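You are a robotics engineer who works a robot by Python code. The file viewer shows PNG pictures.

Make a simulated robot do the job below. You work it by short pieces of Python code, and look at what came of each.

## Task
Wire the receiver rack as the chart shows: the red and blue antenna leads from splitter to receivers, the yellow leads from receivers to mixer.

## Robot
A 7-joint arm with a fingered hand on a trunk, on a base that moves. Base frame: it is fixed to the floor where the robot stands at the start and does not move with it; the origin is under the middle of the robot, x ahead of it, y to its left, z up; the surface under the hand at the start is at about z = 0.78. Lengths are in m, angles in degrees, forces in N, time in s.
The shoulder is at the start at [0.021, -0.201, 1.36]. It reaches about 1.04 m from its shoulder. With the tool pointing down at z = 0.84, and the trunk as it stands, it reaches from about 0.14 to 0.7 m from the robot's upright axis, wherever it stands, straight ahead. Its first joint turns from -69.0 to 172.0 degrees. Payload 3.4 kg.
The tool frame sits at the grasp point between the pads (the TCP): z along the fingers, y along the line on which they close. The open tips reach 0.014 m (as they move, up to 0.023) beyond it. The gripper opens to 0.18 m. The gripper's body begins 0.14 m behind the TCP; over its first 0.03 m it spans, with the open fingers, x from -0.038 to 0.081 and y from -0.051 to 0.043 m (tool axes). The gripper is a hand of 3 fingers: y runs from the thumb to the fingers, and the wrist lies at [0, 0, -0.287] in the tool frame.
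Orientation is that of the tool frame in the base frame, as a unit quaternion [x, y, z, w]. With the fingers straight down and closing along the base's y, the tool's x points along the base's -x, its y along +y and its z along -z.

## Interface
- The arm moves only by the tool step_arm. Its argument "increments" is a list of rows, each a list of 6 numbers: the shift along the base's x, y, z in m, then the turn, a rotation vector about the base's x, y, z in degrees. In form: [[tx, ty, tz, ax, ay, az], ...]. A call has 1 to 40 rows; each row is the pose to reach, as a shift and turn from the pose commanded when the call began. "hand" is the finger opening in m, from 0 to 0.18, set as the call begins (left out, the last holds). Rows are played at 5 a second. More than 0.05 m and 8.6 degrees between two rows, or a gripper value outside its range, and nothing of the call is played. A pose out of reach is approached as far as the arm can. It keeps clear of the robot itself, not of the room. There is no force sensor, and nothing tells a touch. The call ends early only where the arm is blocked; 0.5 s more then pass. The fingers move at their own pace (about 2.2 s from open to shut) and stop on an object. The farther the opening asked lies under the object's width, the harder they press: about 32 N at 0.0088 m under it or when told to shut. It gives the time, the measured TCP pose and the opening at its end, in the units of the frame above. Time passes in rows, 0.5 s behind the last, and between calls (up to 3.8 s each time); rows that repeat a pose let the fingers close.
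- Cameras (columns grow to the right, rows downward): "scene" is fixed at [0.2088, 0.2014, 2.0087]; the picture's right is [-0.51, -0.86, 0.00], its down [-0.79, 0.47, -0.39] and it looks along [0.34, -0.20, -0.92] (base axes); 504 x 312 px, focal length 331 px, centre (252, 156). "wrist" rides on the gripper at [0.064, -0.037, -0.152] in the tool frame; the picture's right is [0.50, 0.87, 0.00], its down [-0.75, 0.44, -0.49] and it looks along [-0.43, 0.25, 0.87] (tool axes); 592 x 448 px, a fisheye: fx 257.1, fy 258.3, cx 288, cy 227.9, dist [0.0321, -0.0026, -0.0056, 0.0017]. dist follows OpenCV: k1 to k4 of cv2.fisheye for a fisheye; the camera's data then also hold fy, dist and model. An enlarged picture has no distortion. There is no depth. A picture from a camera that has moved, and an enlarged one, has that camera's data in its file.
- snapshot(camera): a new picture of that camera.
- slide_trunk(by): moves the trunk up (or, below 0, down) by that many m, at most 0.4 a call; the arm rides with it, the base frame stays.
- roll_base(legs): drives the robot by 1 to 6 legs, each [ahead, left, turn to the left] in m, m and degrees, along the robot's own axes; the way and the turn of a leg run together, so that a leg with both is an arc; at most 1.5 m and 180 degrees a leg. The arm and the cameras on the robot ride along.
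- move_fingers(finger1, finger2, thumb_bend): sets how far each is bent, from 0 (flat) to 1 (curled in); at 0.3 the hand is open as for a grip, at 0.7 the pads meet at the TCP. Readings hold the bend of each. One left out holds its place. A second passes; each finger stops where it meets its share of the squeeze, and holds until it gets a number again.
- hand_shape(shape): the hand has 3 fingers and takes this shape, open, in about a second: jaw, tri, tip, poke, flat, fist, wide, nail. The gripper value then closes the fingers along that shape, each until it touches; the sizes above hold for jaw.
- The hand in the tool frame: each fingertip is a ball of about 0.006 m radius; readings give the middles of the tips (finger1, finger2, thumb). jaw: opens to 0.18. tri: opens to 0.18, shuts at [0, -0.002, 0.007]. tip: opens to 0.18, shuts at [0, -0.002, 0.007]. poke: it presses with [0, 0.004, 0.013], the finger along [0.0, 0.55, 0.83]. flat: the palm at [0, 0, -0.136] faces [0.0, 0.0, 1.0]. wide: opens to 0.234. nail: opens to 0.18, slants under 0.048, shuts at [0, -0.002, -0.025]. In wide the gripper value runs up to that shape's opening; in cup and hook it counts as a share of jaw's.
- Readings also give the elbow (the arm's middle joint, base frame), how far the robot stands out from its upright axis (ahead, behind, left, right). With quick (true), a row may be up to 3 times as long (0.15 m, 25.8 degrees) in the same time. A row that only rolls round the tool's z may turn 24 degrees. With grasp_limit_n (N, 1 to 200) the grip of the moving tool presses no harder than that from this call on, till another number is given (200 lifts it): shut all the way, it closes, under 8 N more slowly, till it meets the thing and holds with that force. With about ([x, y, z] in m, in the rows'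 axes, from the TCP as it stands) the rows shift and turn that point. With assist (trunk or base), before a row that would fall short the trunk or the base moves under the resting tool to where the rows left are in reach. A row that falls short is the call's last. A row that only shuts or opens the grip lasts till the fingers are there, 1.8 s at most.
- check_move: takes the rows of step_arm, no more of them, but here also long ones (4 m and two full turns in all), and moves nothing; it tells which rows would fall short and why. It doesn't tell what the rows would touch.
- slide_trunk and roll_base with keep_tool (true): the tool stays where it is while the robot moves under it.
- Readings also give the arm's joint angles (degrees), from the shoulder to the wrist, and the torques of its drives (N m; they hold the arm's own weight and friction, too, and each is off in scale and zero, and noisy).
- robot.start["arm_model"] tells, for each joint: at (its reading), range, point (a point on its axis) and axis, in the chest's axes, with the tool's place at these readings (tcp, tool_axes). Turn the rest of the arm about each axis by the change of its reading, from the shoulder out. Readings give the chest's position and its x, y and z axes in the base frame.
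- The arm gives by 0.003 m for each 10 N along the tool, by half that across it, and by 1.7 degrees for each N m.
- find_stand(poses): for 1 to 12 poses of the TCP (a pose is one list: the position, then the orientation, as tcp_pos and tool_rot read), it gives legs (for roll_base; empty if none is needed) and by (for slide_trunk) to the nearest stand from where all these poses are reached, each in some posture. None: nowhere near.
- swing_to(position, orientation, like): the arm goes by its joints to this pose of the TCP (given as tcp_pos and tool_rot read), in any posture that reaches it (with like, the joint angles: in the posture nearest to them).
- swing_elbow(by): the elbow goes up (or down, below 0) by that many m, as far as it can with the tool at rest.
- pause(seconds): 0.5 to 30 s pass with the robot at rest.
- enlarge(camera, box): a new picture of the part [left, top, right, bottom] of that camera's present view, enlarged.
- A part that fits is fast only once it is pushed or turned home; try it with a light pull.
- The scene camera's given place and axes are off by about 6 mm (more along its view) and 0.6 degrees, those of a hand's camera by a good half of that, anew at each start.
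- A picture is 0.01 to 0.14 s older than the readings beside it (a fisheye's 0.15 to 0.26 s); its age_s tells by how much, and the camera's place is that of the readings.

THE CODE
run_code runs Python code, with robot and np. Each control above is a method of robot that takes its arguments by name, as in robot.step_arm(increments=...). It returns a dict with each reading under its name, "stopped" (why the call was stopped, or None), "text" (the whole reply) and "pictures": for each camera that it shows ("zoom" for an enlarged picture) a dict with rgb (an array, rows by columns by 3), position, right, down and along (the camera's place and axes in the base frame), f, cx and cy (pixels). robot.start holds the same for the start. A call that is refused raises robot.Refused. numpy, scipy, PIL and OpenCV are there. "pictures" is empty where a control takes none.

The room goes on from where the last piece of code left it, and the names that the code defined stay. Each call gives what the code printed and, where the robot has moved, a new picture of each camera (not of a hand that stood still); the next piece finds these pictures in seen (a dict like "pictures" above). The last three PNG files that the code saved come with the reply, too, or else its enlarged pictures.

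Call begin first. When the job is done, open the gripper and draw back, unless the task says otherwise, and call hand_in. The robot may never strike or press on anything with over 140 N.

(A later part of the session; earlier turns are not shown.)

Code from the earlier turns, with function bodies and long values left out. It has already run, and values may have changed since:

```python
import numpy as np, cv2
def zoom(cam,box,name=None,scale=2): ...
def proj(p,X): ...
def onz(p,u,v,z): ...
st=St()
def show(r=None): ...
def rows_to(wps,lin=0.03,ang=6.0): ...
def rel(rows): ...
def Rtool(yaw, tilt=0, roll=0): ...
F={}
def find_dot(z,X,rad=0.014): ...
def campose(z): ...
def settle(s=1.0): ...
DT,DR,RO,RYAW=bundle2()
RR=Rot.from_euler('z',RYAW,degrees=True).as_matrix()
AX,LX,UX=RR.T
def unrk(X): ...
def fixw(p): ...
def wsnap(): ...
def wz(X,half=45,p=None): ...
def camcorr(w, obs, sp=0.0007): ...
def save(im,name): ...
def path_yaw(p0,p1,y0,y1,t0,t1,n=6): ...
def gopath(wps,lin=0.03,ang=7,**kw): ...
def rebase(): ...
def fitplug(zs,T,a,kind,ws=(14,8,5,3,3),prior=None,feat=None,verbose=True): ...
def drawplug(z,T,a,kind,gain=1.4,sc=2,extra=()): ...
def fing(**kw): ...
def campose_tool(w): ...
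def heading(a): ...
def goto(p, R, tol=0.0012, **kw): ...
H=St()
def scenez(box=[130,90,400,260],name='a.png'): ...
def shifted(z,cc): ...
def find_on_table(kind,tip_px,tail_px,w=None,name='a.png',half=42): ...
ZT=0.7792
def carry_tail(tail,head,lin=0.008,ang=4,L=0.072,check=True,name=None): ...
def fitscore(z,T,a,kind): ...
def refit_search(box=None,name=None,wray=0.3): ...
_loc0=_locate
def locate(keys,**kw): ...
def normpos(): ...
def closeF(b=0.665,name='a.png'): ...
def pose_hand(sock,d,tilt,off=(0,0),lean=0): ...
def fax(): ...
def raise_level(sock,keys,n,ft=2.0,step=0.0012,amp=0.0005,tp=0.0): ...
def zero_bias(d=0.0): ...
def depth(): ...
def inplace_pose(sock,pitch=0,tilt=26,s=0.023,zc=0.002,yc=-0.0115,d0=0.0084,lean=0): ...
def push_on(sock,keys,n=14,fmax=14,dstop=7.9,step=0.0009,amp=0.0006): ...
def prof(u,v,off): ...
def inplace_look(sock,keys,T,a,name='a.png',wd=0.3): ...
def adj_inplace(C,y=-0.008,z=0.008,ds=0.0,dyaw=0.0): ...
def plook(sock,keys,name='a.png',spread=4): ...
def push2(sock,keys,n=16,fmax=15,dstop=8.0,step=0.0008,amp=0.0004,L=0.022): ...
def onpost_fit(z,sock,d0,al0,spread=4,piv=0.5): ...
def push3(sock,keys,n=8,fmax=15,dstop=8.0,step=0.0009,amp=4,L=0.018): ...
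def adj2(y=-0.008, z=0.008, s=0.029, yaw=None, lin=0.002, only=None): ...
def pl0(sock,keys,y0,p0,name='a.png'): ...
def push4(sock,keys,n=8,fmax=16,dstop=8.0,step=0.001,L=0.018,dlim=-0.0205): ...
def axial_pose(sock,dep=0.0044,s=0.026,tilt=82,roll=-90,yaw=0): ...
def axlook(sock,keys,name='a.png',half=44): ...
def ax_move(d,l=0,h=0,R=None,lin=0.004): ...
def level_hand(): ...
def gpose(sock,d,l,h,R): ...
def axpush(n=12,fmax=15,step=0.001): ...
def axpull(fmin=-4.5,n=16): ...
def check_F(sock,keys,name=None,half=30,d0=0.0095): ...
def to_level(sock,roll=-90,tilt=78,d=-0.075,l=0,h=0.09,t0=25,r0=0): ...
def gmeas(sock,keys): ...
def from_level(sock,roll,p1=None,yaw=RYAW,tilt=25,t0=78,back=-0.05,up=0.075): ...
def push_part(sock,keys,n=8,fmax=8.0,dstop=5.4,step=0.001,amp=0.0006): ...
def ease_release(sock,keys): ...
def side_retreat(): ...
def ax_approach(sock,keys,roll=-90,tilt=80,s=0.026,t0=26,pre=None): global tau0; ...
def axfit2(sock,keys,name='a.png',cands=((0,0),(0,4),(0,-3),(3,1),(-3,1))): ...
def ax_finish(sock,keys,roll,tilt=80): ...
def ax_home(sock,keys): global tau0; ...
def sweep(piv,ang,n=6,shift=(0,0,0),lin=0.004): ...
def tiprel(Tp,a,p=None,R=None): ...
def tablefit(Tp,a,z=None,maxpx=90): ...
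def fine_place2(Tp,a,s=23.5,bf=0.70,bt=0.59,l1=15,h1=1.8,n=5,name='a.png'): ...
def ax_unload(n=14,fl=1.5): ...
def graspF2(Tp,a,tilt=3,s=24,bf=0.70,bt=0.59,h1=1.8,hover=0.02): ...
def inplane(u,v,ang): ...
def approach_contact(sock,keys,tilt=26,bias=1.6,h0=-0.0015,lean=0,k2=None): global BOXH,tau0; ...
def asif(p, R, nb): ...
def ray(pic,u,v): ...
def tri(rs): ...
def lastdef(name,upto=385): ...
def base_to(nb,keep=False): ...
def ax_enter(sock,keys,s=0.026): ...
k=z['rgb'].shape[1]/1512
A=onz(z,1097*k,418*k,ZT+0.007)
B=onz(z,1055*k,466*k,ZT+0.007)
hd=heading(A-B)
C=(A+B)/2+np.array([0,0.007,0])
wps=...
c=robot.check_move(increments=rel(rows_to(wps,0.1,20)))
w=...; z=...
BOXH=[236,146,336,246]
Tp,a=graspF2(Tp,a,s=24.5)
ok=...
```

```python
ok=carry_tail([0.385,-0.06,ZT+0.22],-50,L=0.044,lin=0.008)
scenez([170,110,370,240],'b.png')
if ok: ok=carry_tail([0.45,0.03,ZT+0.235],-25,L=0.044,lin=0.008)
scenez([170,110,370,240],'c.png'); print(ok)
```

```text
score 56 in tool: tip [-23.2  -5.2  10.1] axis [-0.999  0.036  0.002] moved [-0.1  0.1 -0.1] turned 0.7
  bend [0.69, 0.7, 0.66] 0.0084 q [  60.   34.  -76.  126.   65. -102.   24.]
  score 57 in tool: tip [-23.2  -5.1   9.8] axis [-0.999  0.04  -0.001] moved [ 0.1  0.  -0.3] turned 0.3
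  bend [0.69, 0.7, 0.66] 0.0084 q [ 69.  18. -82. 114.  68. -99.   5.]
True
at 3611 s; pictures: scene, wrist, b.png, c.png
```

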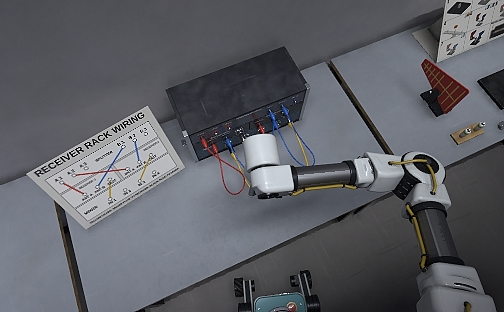

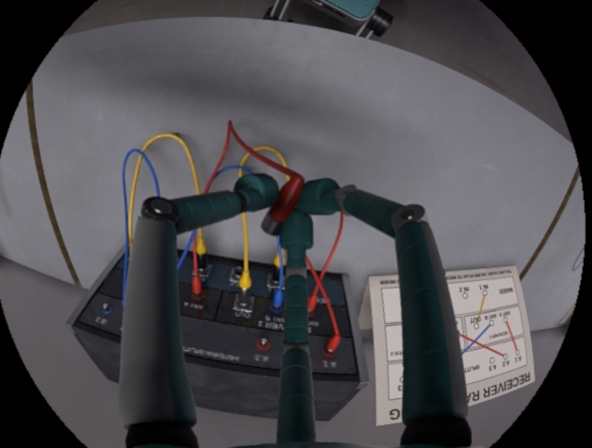

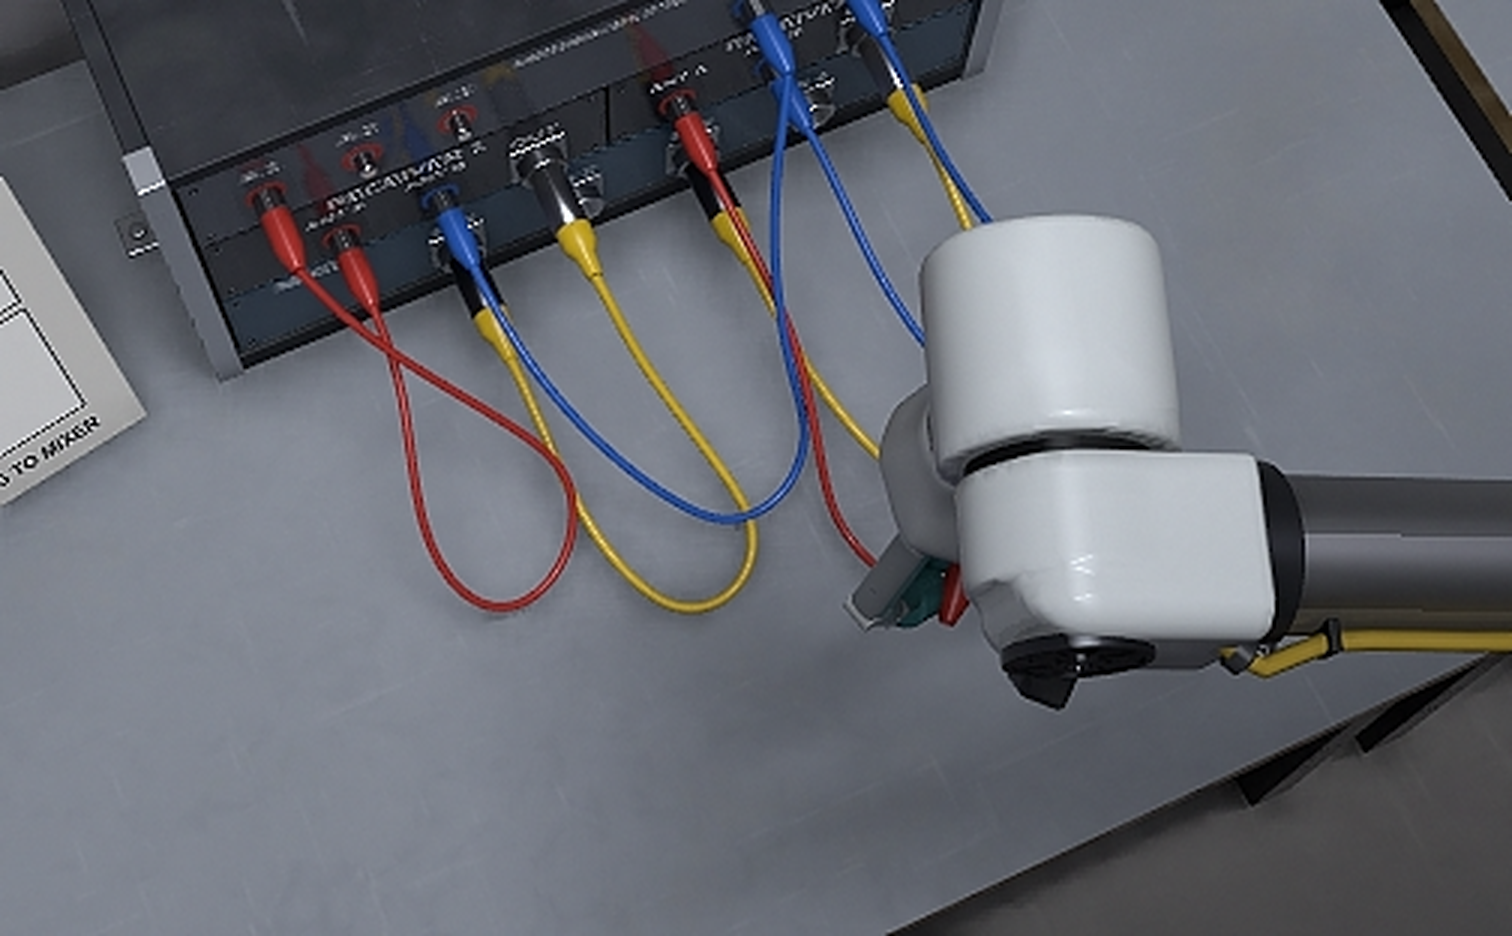

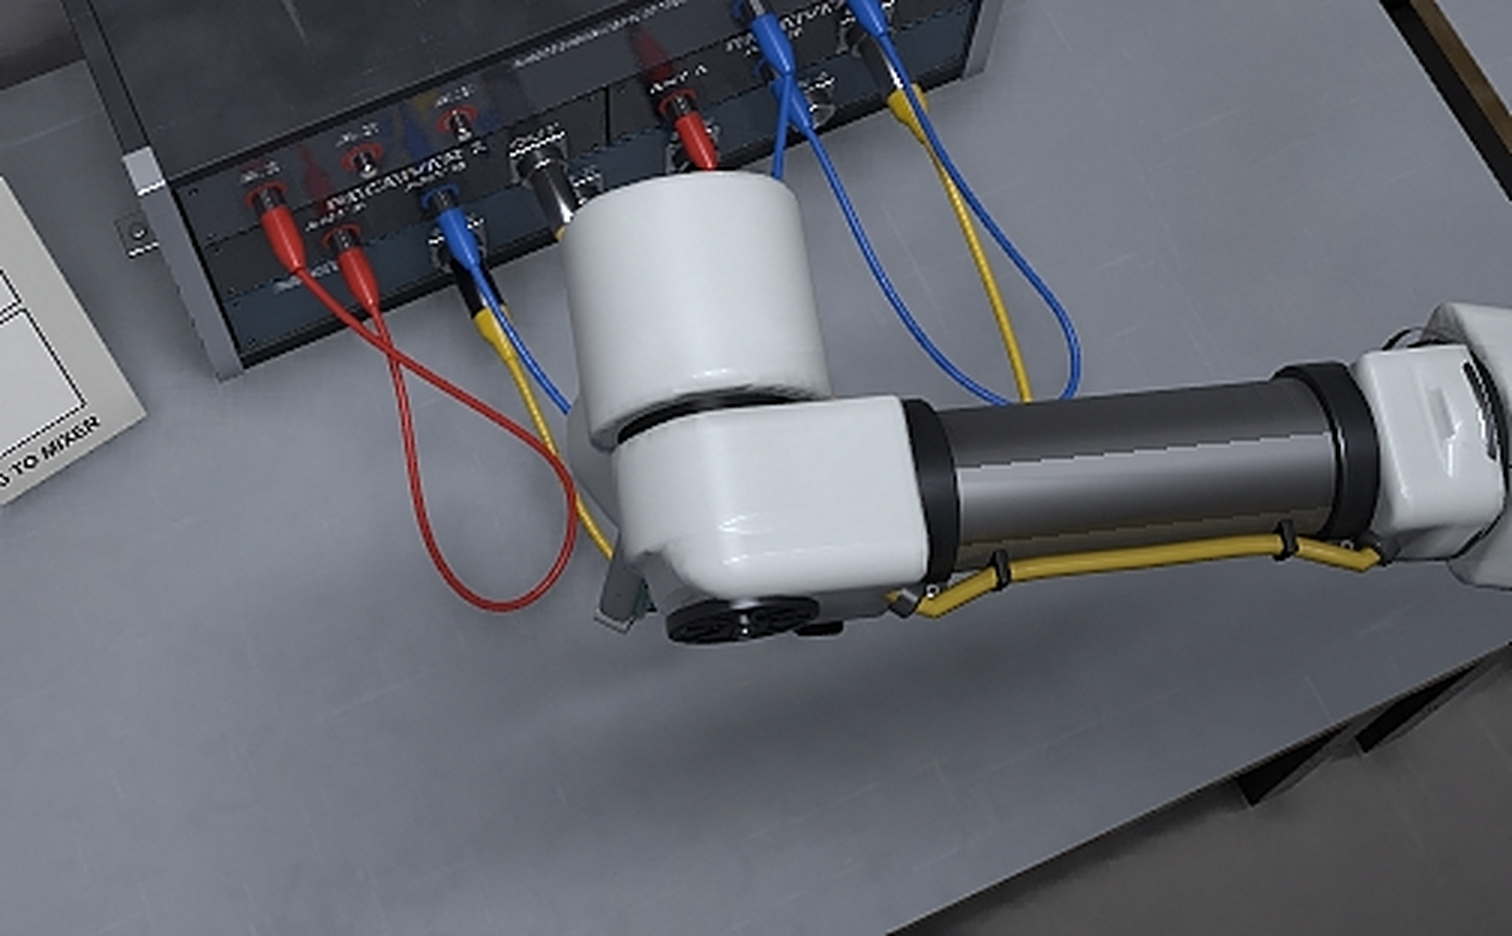

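```python
sock='A2'
ok=carry_tail([0.55,0.05,ZT+0.23],-10,L=0.044,lin=0.007)
if ok:
    p,R=pose_hand(sock,-0.045,26,(0.001,0.016)); gopath([(p-AX*0.025+UX*0.02,R),(p,R)],lin=0.006,ang=3); settle(1); rebase(); refit_search(name='a.png')
scenez([170,110,370,240],'c.png'); print(ok); show()
```

```text
score 50 in tool: tip [-23.2  -5.1  10.2] axis [-0.999  0.039  0.007] moved [-0.  -0.   0.4] turned 0.5
  bend [0.69, 0.7, 0.66] 0.0084 q [ 73.   7. -84.  91.  69. -93. -20.]
  score 53 in tool: tip [-23.6  -5.   10.8] axis [-0.999  0.039 -0.002] moved [-0.4  0.1  0.6] turned 0.5
True
t 3619.6 pos [0.6595 0.0608 0.976 ] dp [ 1.118   0.4723 -0.2875] drot [ 0.02 -0.09  0.04] gap 0.0084 stop None 
  q [68.4, 5.8, -93.4, 88.8, 43.2, -75.6, -16.5] tau [21.25, -2.48, 7.5, 3.46, -1.17, 0.11, 0.08]
at 3620 s; pictures: scene, wrist, a.png, c.png
```

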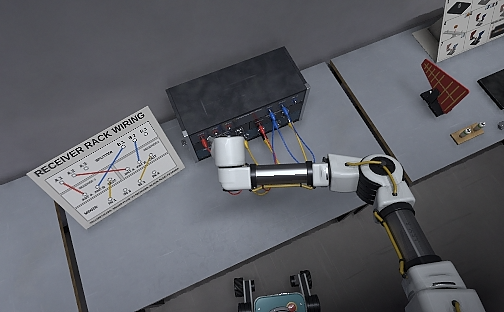

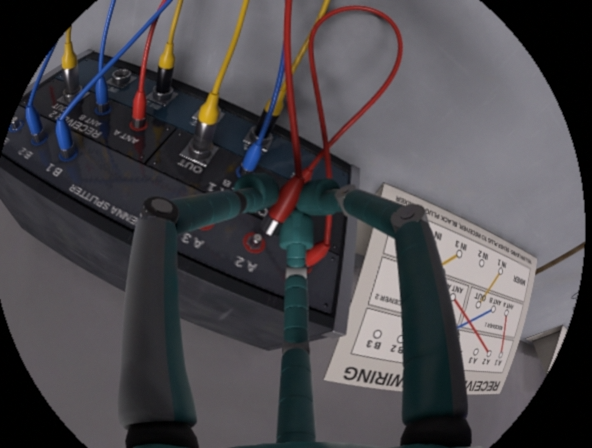

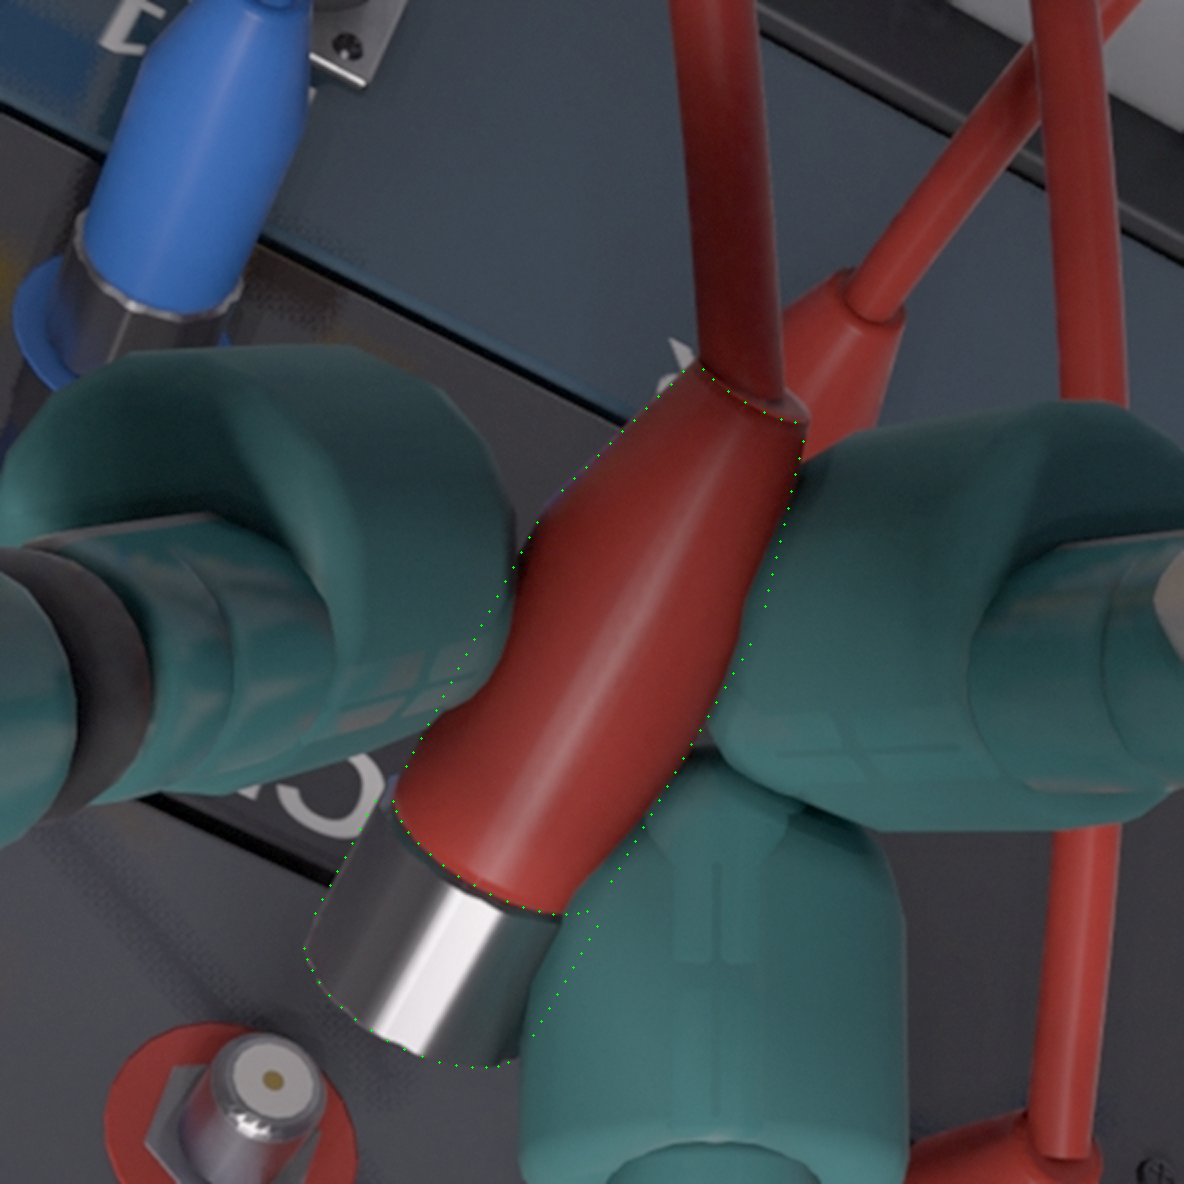

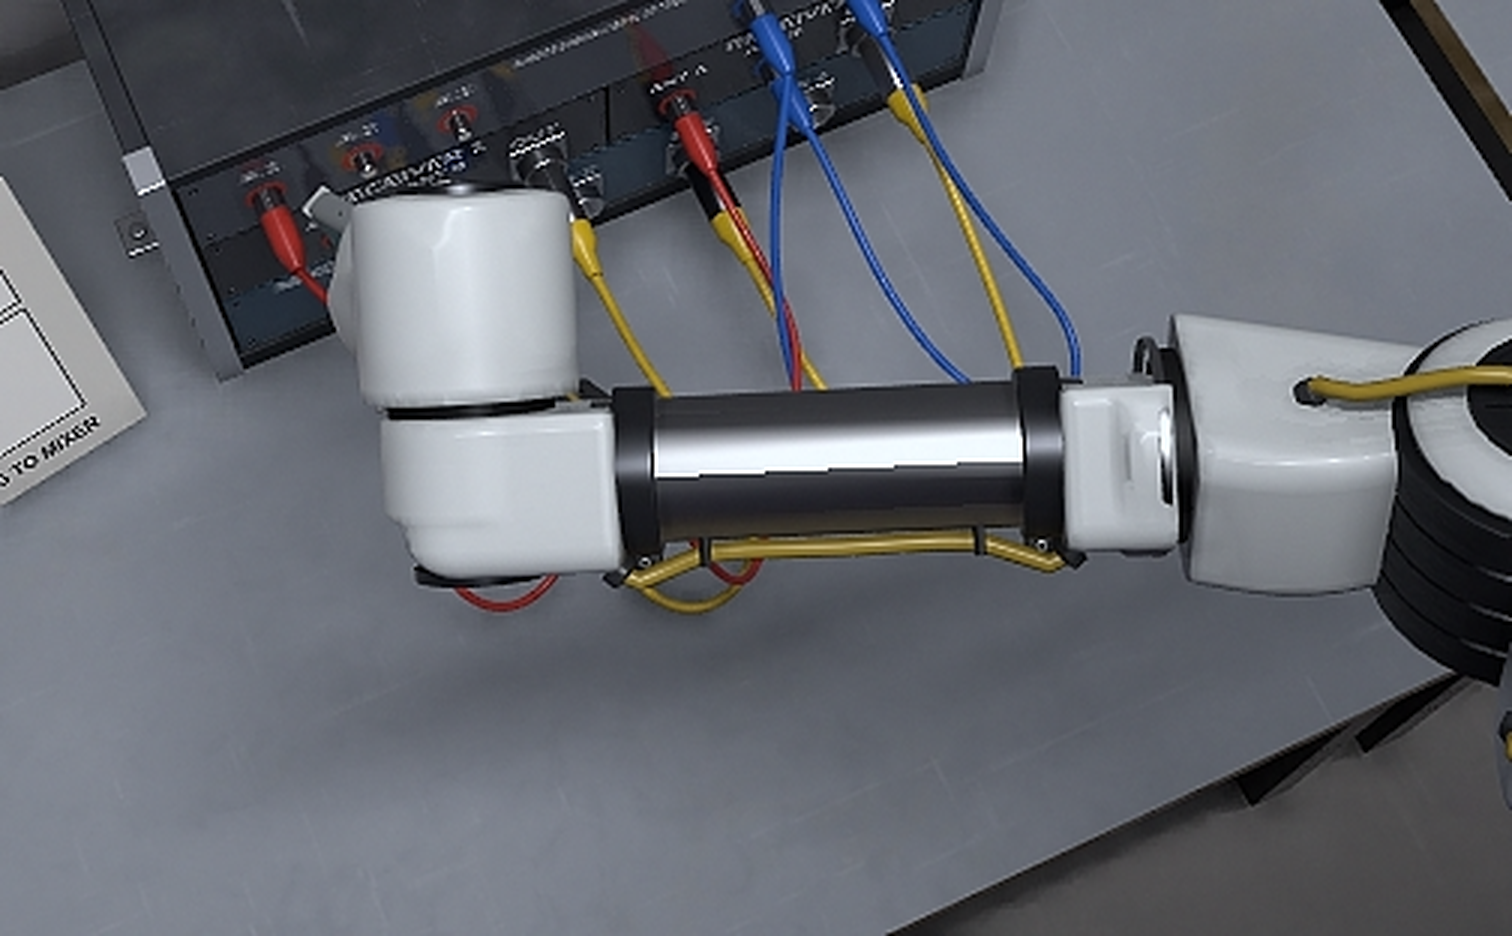

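```python
from scipy.ndimage import map_coordinates
from scipy.optimize import least_squares
WASH=dict(r=0.0105,d=0.0112)
def washer_edges(z,sock,col,sh=(0,0),win=14,r=None,d=None):
    r=r or WASH['r']; d=d or WASH['d']; im=cv2.GaussianBlur(z['rgb'].astype(np.float32),(0,0),0.8)
    ch=im[...,0]-(im[...,1]+im[...,2])/2 if col=='r' else im[...,2]-(im[...,0]+im[...,1])/2
    gr=im[...,1]-im[...,0]; out=[]
    for t in np.linspace(0,2*np.pi,72,endpoint=False):
        P=lambda t_,r_=r:proj(z,F[sock]+AX*d+r_*(np.cos(t_)*LX+np.sin(t_)*UX))+np.array(sh)
        p=P(t); tg=P(t+0.01)-p; n=np.array([tg[1],-tg[0]]); n/=np.linalg.norm(n)
        if n@(P(t,r*1.1)-p)<0: n=-n
        s=np.arange(-win-5,win+5.01,0.5); pts=p[None]+s[:,None]*n[None]
        if pts.min()<2 or pts[:,0].max()>im.shape[1]-3 or pts[:,1].max()>im.shape[0]-3: continue
        v=map_coordinates(ch,[pts[:,1],pts[:,0]],order=1); g=map_coordinates(gr,[pts[:,1],pts[:,0]],order=1)
        dv=v[:-6]-v[6:]; j=8+int(np.argmax(dv[8:-8])); 
        if dv[j]<22 or v[j+6:j+14].max()>16 or g[j+6:j+14].max()>14: continue
        wv=np.clip(dv[j-4:j+5]-0.5*dv[j],0,None); s0=(wv*(s[j-4:j+5]+1.5)).sum()/wv.sum()
        out.append((t,p+s0*n,n))
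    return out
def washer_shift(z,sock,col='r',free=False,sh0=None,name=None):
    sh=np.zeros(2) if sh0 is None else np.array(sh0,float); r,d=WASH['r'],WASH['d']
    for win in (16,8,4):
        E=[e for e in washer_edges(z,sock,col,sh,win,r,d) if np.sin(e[0])>-0.45]
        if len(E)<12: return None,len(E)
        def res(x):
            s_,r_,d_=(sh,x[0]/1000,x[1]/1000) if free else (x,r,d)
            return np.array([(q-proj(z,F[sock]+AX*d_+r_*(np.cos(t)*LX+np.sin(t)*UX))-s_)@n for t,q,n in E])
        o=least_squares(res,[r*1000,d*1000] if free else sh,loss='cauchy',f_scale=0.8)
        if free: r,d=o.x/1000
        else: sh=o.x
    if name:
        im=cv2.resize(z['rgb'],None,fx=2,fy=2)
        for t,q,n in E: cv2.circle(im,(int(q[0]*2+.5),int(q[1]*2+.5)),2,(0,255,0),-1)
        save(im,name)
    return ((r,d) if free else sh),(len(E),round(float(np.median(abs(o.fun))),2))
p,R=pose_hand(sock,-0.02,26); goto(p,R,lin=0.006,ang=3); rebase()
w=wsnap(); z=wz(F[sock],36,w); dt,s_=find_dot(z,F[sock],0.005); sh=dt-proj(z,F[sock]); print(sh,s_)
print(washer_shift(z,sock,free=True,sh0=sh,name='a.png')); show()
```

```text
[ -2.0597 -16.0693] 2018.2081
((np.float64(0.010493101546168792), np.float64(0.010211947608393846)), (44, 0.32))
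t 3622.0 pos [0.6779 0.0584 0.962 ] dp [-0.0596  0.8706  0.1153] drot [ 0.01 -0.02  0.03] gap 0.0084 stop None 
  q [68.1, 3.2, -93.8, 82.2, 44.0, -72.8, -19.3] tau [21.1, -2.81, 7.41, 3.59, -1.13, 0.17, 0.1]
at 3622 s; pictures: scene, wrist, a.png
```

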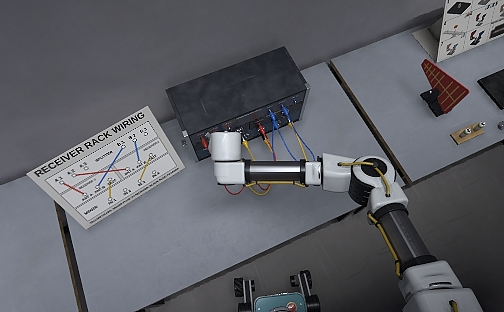

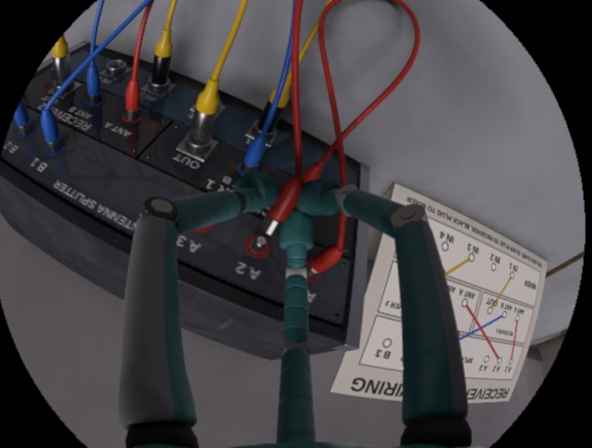

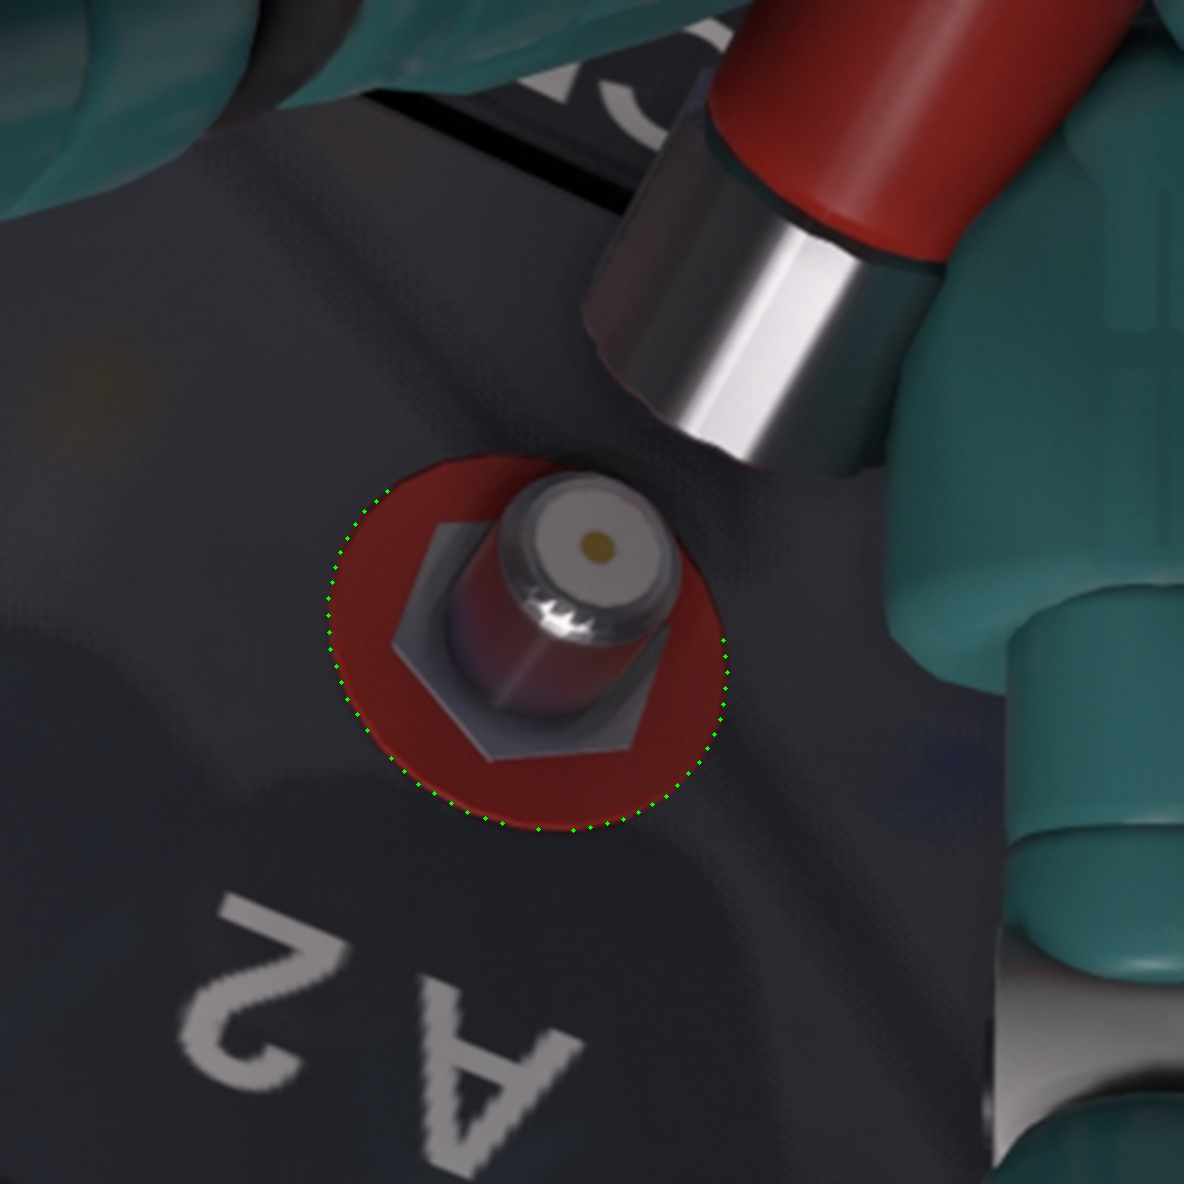

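```python
WASH.update(r=0.01049,d=0.01021); F['wA2']=F['A2'].copy()
_loc00=_loc0
def _loc0(keys,rad=0.005,nmax=4,sp=0.0012):
    w=wsnap(); obs={}
    for k in keys:
        u,v=proj(w,F[k])
        if np.hypot(u-288,v-228)>245 or v<20 or v>425: continue
        z=wz(F[k],36,w)
        if k[0]=='w':
            best=None
            for s0 in [(0,0),(0,-16),(0,16),(16,0),(-16,0)]:
                sh,inf=washer_shift(z,k,sh0=s0)
                if sh is not None and inf[1]<0.7 and (best is None or inf[0]>best[1][0]): best=(sh,inf)
                if best and best[1][0]>=28: break
            if best is None: continue
            d=proj(z,F[k])+best[0]; s=1000
        else: d,s=find_dot(z,F[k],rad)
        if d is not None and s>600: obs[k]=np.array([(d[0]-z['cx'])/z['f'],(d[1]-z['cy'])/z['f'],1.0])
        if len(obs)>=nmax: break
    c,R=campose(w)
    while True:
        cc=camcorr(w,obs,sp)
        rs={k:round(float(np.linalg.norm(np.cross(F[k]-c-cc,R@o/np.linalg.norm(o))))*1000,2) for k,o in obs.items()}
        if len(rs)>2 and max(rs.values())>0.6: obs.pop(max(rs,key=rs.get))
        else: break
    print('  cam corr (d,l,h)',(RR.T@cc*1000).round(2),rs); return cc
locate(['A2']); locate(['wA2'])
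k2=approach_contact(sock,['wA2'],tilt=27,k2=['wA2']); print(k2, normpos(), H.loc)
```

```text
cam corr (d,l,h) [0.62 0.81 1.17] {'A2': 0.02}
  cam corr (d,l,h) [0.61 0.77 1.15] {'wA2': 0.02}
cam corr (d,l,h) [0.11 1.13 0.46] {'wA2': 0.02} [-23.6  -5.   10.5] [-0.999  0.036 -0.004] 172.44 55
   aim [-10.63  -0.36  -0.42] [-0.5 27.1] 0 55
   aim [-2.57  0.34 -2.21] [-0.3 27. ] 0 57
   aim [-3.62 -0.19 -1.05] [-0.4 27. ] 0 59
e [-1.92  0.99 -1.72] norm [ 1.33 -3.05] y/p [-0.4 26. ] F -0.1 fv [-0.3 -0.1  0.3] eff -0.1 cc 0 sc 56 fx [7.5, -4.5]
e [-0.6   0.7  -0.78] norm [ 0.8 -1.2] y/p [-0.3 26. ] F -0.0 fv [-0.3 -0.2  0.4] eff -0.2 cc 0 sc 58 fx [7.5, -4.5]
e [ 0.21  0.83 -1.22] norm [ 0.79 -1.07] y/p [-0.4 26. ] F -0.1 fv [ 0.6  0.3 -0.9] eff -0.3 cc 0 sc 56 fx [7.5, -4.5]
e [ 0.13  0.52 -0.61] norm [ 0.5  -0.52] y/p [-0.3 25.7] F -0.3 fv [-0.9  0.   0.7] eff 0.1 cc 0 sc 58 fx [7.5, -4.5]
e [ 1.78  0.32 -1.16] norm [0.   0.09] y/p [-0.3 26.4] F 0.3 fv [ 0.5 -0.  -0.2] eff -0.8 cc 0 sc 56 fx [7.5, -4.5]
e [ 1.78  0.29 -1.14] norm [-0.03  0.09] y/p [-0.3 26.5] F 0.2 fv [ 0.7  0.1 -0.6] eff -0.8 cc 0 sc 57 fx [7.5, -4.5]
e [ 2.59  0.21 -1.04] norm [-0.22  0.76] y/p [ 0.6 26.6] F 2.7 fv [ 3.  -1.5 -0.1] eff -1.0 cc 0 sc 51 fx [3.5, -7.1]
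['wA2'] [-0.2225  0.7597]   cam corr (d,l,h) [ 0.48 -0.48  0.57] {'wA2': 0.01}

at 3637 s; pictures: scene, wrist, a.png
```

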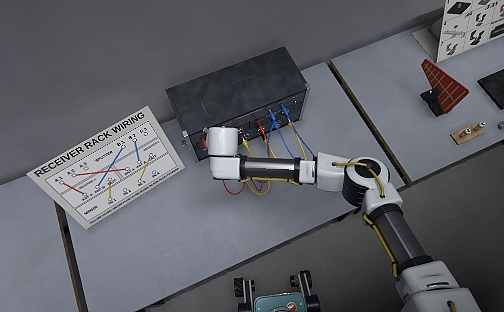

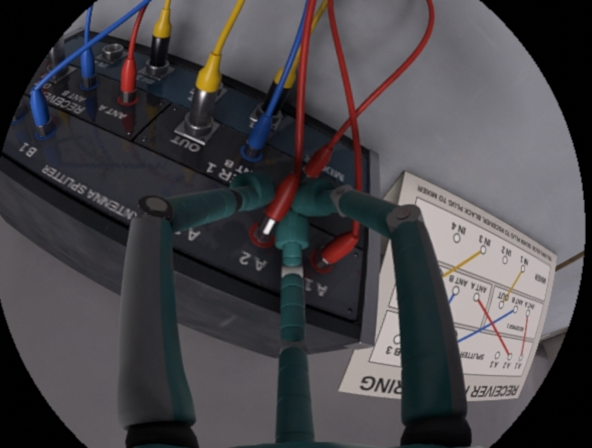

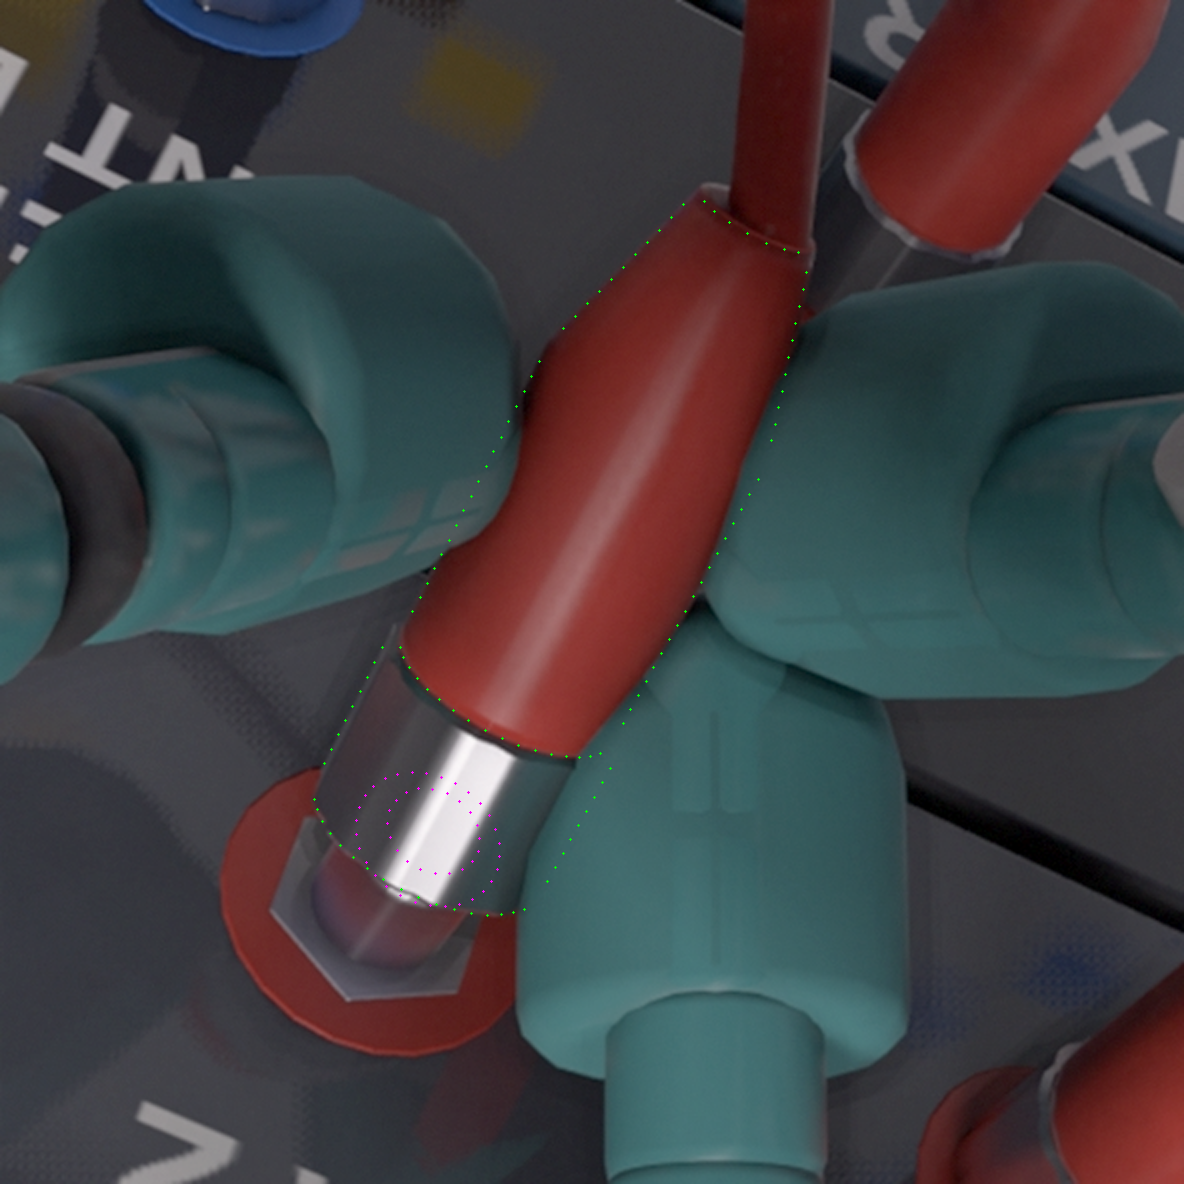

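```python
print(raise_level(sock,k2,13,ft=2.3,step=0.0016))
```

```text
e [ 4.48  0.36 -1.69] norm [-0.39  1.44] y/p [-0.4 23.1] F 3.7 fv [ 3.  -2.3  1.3] eff 2.9 cc 0 sc 50 fx [3.5, -6.8]
e [ 3.95  0.21 -1.17] norm [-0.46  1.62] y/p [ 0.4 20.2] F 3.6 fv [ 3.1 -2.3  1.1] eff 6.0 cc 0 sc 51 fx [3.4, -6.8]
e [ 3.98  0.17 -0.82] norm [-0.5   2.04] y/p [ 0.1 15.3] F 3.6 fv [ 2.5 -2.1  1.7] eff 11.1 cc 0 sc 47 fx [3.4, -6.7]
e [ 5.09  0.27 -1.17] norm [-0.61  2.51] y/p [ 0.8 13.2] F 3.8 fv [ 3.  -2.5  1.4] eff 13.3 cc 0 sc 40 fx [3.4, -6.7]
e [ 4.48  0.21 -1.15] norm [-0.55  2.12] y/p [0.  7.7] F 1.8 fv [ 0.8 -2.2  1.6] eff 19.0 cc 0 sc 43 fx [3.4, -8.1]
e [ 4.39  0.23 -0.63] norm [-0.5   2.64] y/p [-1.1  4.6] F 3.1 fv [ 2.8 -2.6  0.9] eff 22.0 cc 0 sc 36 fx [3.4, -8.1]
e [ 4.45 -0.13  0.33] norm [-0.85  3.65] y/p [-2.1  3.4] F 1.6 fv [ 2.3 -2.  -0.4] eff 23.4 cc 0 sc 31 fx [3.0, -6.1]
e [ 2.7  -0.02  0.37] norm [-0.49  2.43] y/p [2.5 1.5] F 1.5 fv [ 2.7 -1.6 -1.1] eff 25.1 cc 0 sc 38 fx [4.1, -7.1]
e [ 4.79  0.18 -1.  ] norm [-0.64  2.68] y/p [ 0.1 -1.9] F 2.8 fv [ 2.7 -1.8  0.4] eff 28.6 cc 0 sc 32 fx [3.4, -7.1]
2
at 3654 s; pictures: scene, wrist, a.png
```

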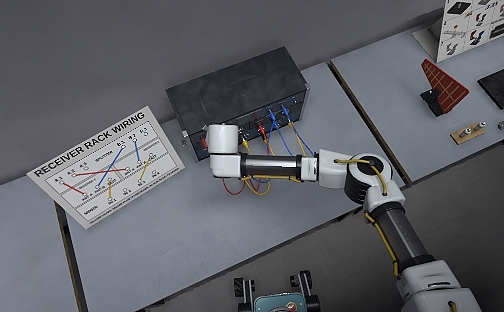

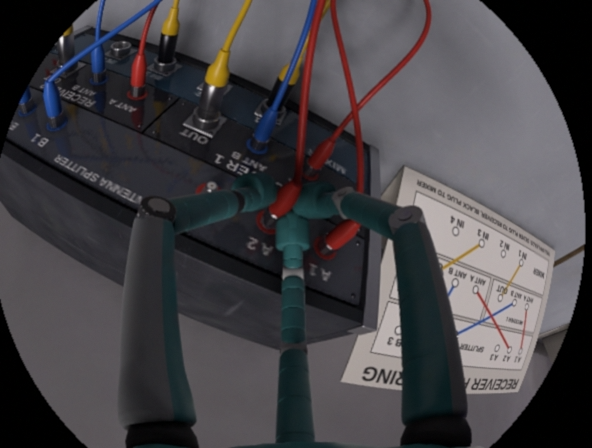

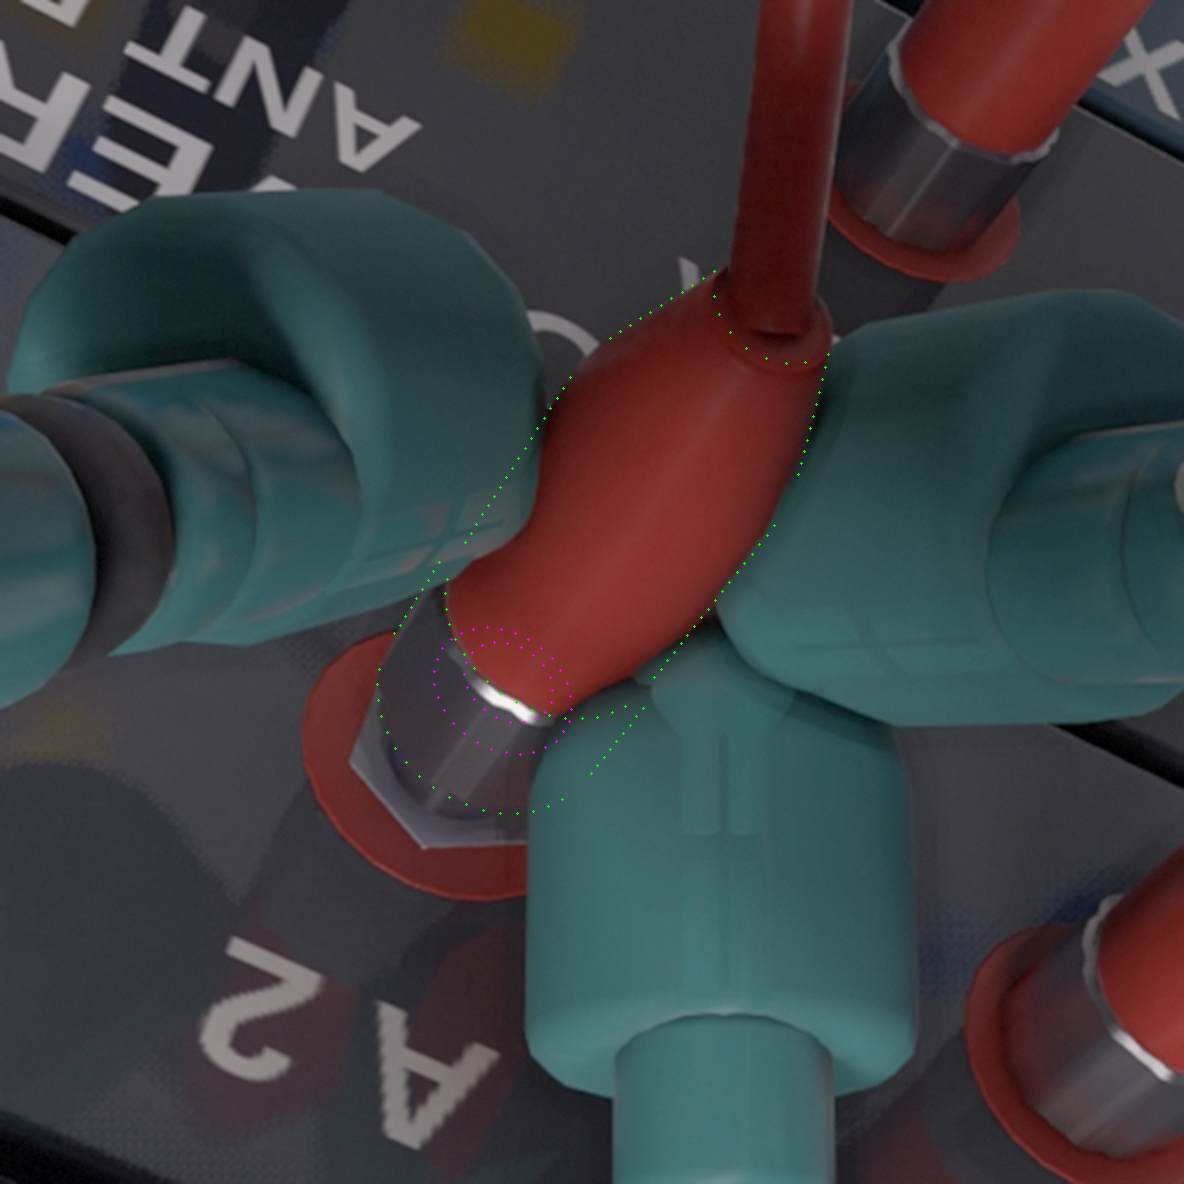

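```python
print(push_part(sock,k2,n=8,dstop=4.8), H.loc)
```

```text
e [-0.15 -0.71 -1.95] norm [-0.68 -2.07] y/p [11.1 10.3] F 0.2 fv [ 0.5 -0.7 -0.3] eff 15.7 cc 0 sc 22 fx [7.2, -4.9]
      depth -2.59 s 15.7 tcp d -24.3
-1   cam corr (d,l,h) [0.52 0.34 0.74] {'wA2': 0.02}

at 3656 s; pictures: scene, wrist, a.png
```

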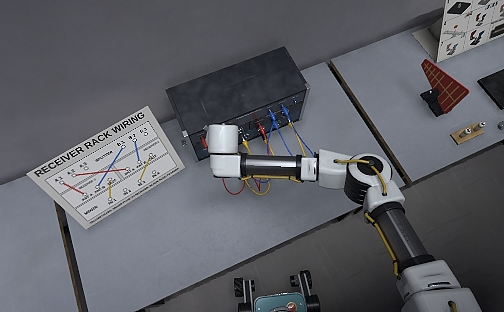

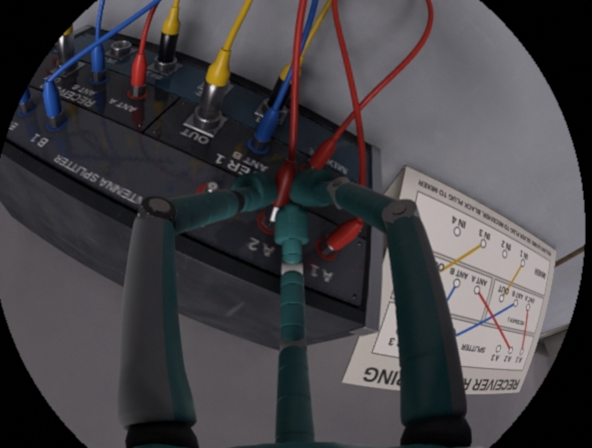

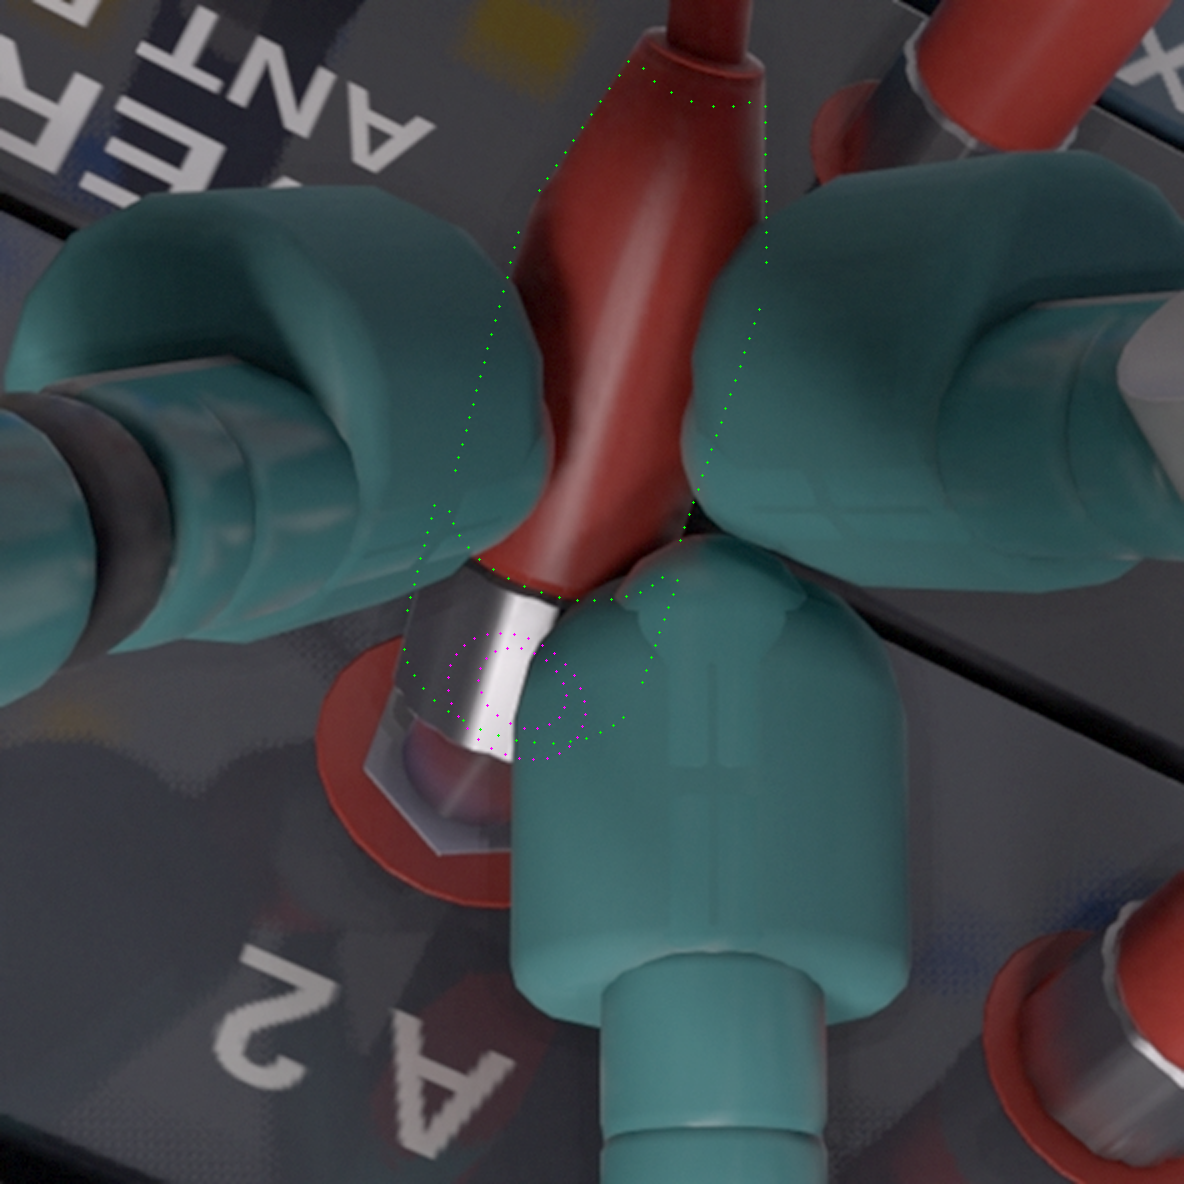

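```python
cc=locate(['wA2']); z=shifted(fixw(zoom('wrist',BOXH)),cc)
res=[]
for pit in (15,22,28,34):
    for yw in (5,9):
        a0=RR@np.array([np.cos(np.radians(pit))*np.cos(np.radians(yw)),np.cos(np.radians(pit))*np.sin(np.radians(yw)),np.sin(np.radians(pit))])
        T0=F[sock]+RR@np.array([0.001,0,-0.0005])
        Tt,aa=fitplug([z],T0,a0,'F',ws=(20,10,5,3),verbose=False,prior=lambda T,a:list((RR.T@(T-T0))*1000*[0.5,0.5,0.5]))
        res.append((fitscore(z,Tt,aa,'F'),Tt,aa)); print(pit,yw,round(res[-1][0]),((unrk(Tt)-unrk(F[sock]))*1000).round(1),np.degrees(np.arcsin((RR.T@aa)[1:])).round(1))
sc,Tt,aa=max(res,key=lambda o:o[0]); save(drawplug(z,Tt,aa,'F'),'a.png')
p,R=campose_tool(z); print('in tool',(R.inv().apply(Tt-p)*1000).round(1),R.inv().apply(aa).round(3),'tips',st.r['fingertips'],st.r['bend'])
for t in st.r['fingertips']:
    v=p+R.apply(t)-Tt; s_=-(v@aa); print('s %.1f dist from axis %.1f'%(s_*1000,np.linalg.norm(v+aa*s_)*1000))
```

```text
cam corr (d,l,h) [0.51 0.3  0.72] {'wA2': 0.01}
15 5 11 [ 2.  -0.6 -0. ] [ 1.9 20.4]
15 9 41 [ 0.8 -0.2  1. ] [11. 25.]
22 5 10 [ 1.  -0.3  1.7] [ 3.6 29.9]
22 9 44 [ 1.  -0.2  0.4] [11.1 22.7]
28 5 13 [ 0.7 -0.4  2.1] [ 3.6 31.1]
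28 9 44 [ 1.  -0.2  0.4] [11.1 22.7]
34 5 14 [ 0.7 -0.4  2. ] [ 3.6 31.2]
34 9 22 [ 0.3 -0.3  1.6] [10.6 28.4]
in tool [-17.5  -5.4  20.6] [-0.97   0.238  0.058] tips [[0.0072, 0.003, 0.0099], [-0.0049, 0.004, 0.0084], [-0.0002, -0.0191, 0.0067]] [0.69, 0.7, 0.65]
s 22.6 dist from axis 16.9
s 10.7 dist from axis 16.8
s 20.9 dist from axis 15.7
at 3656 s; pictures: a.png
```

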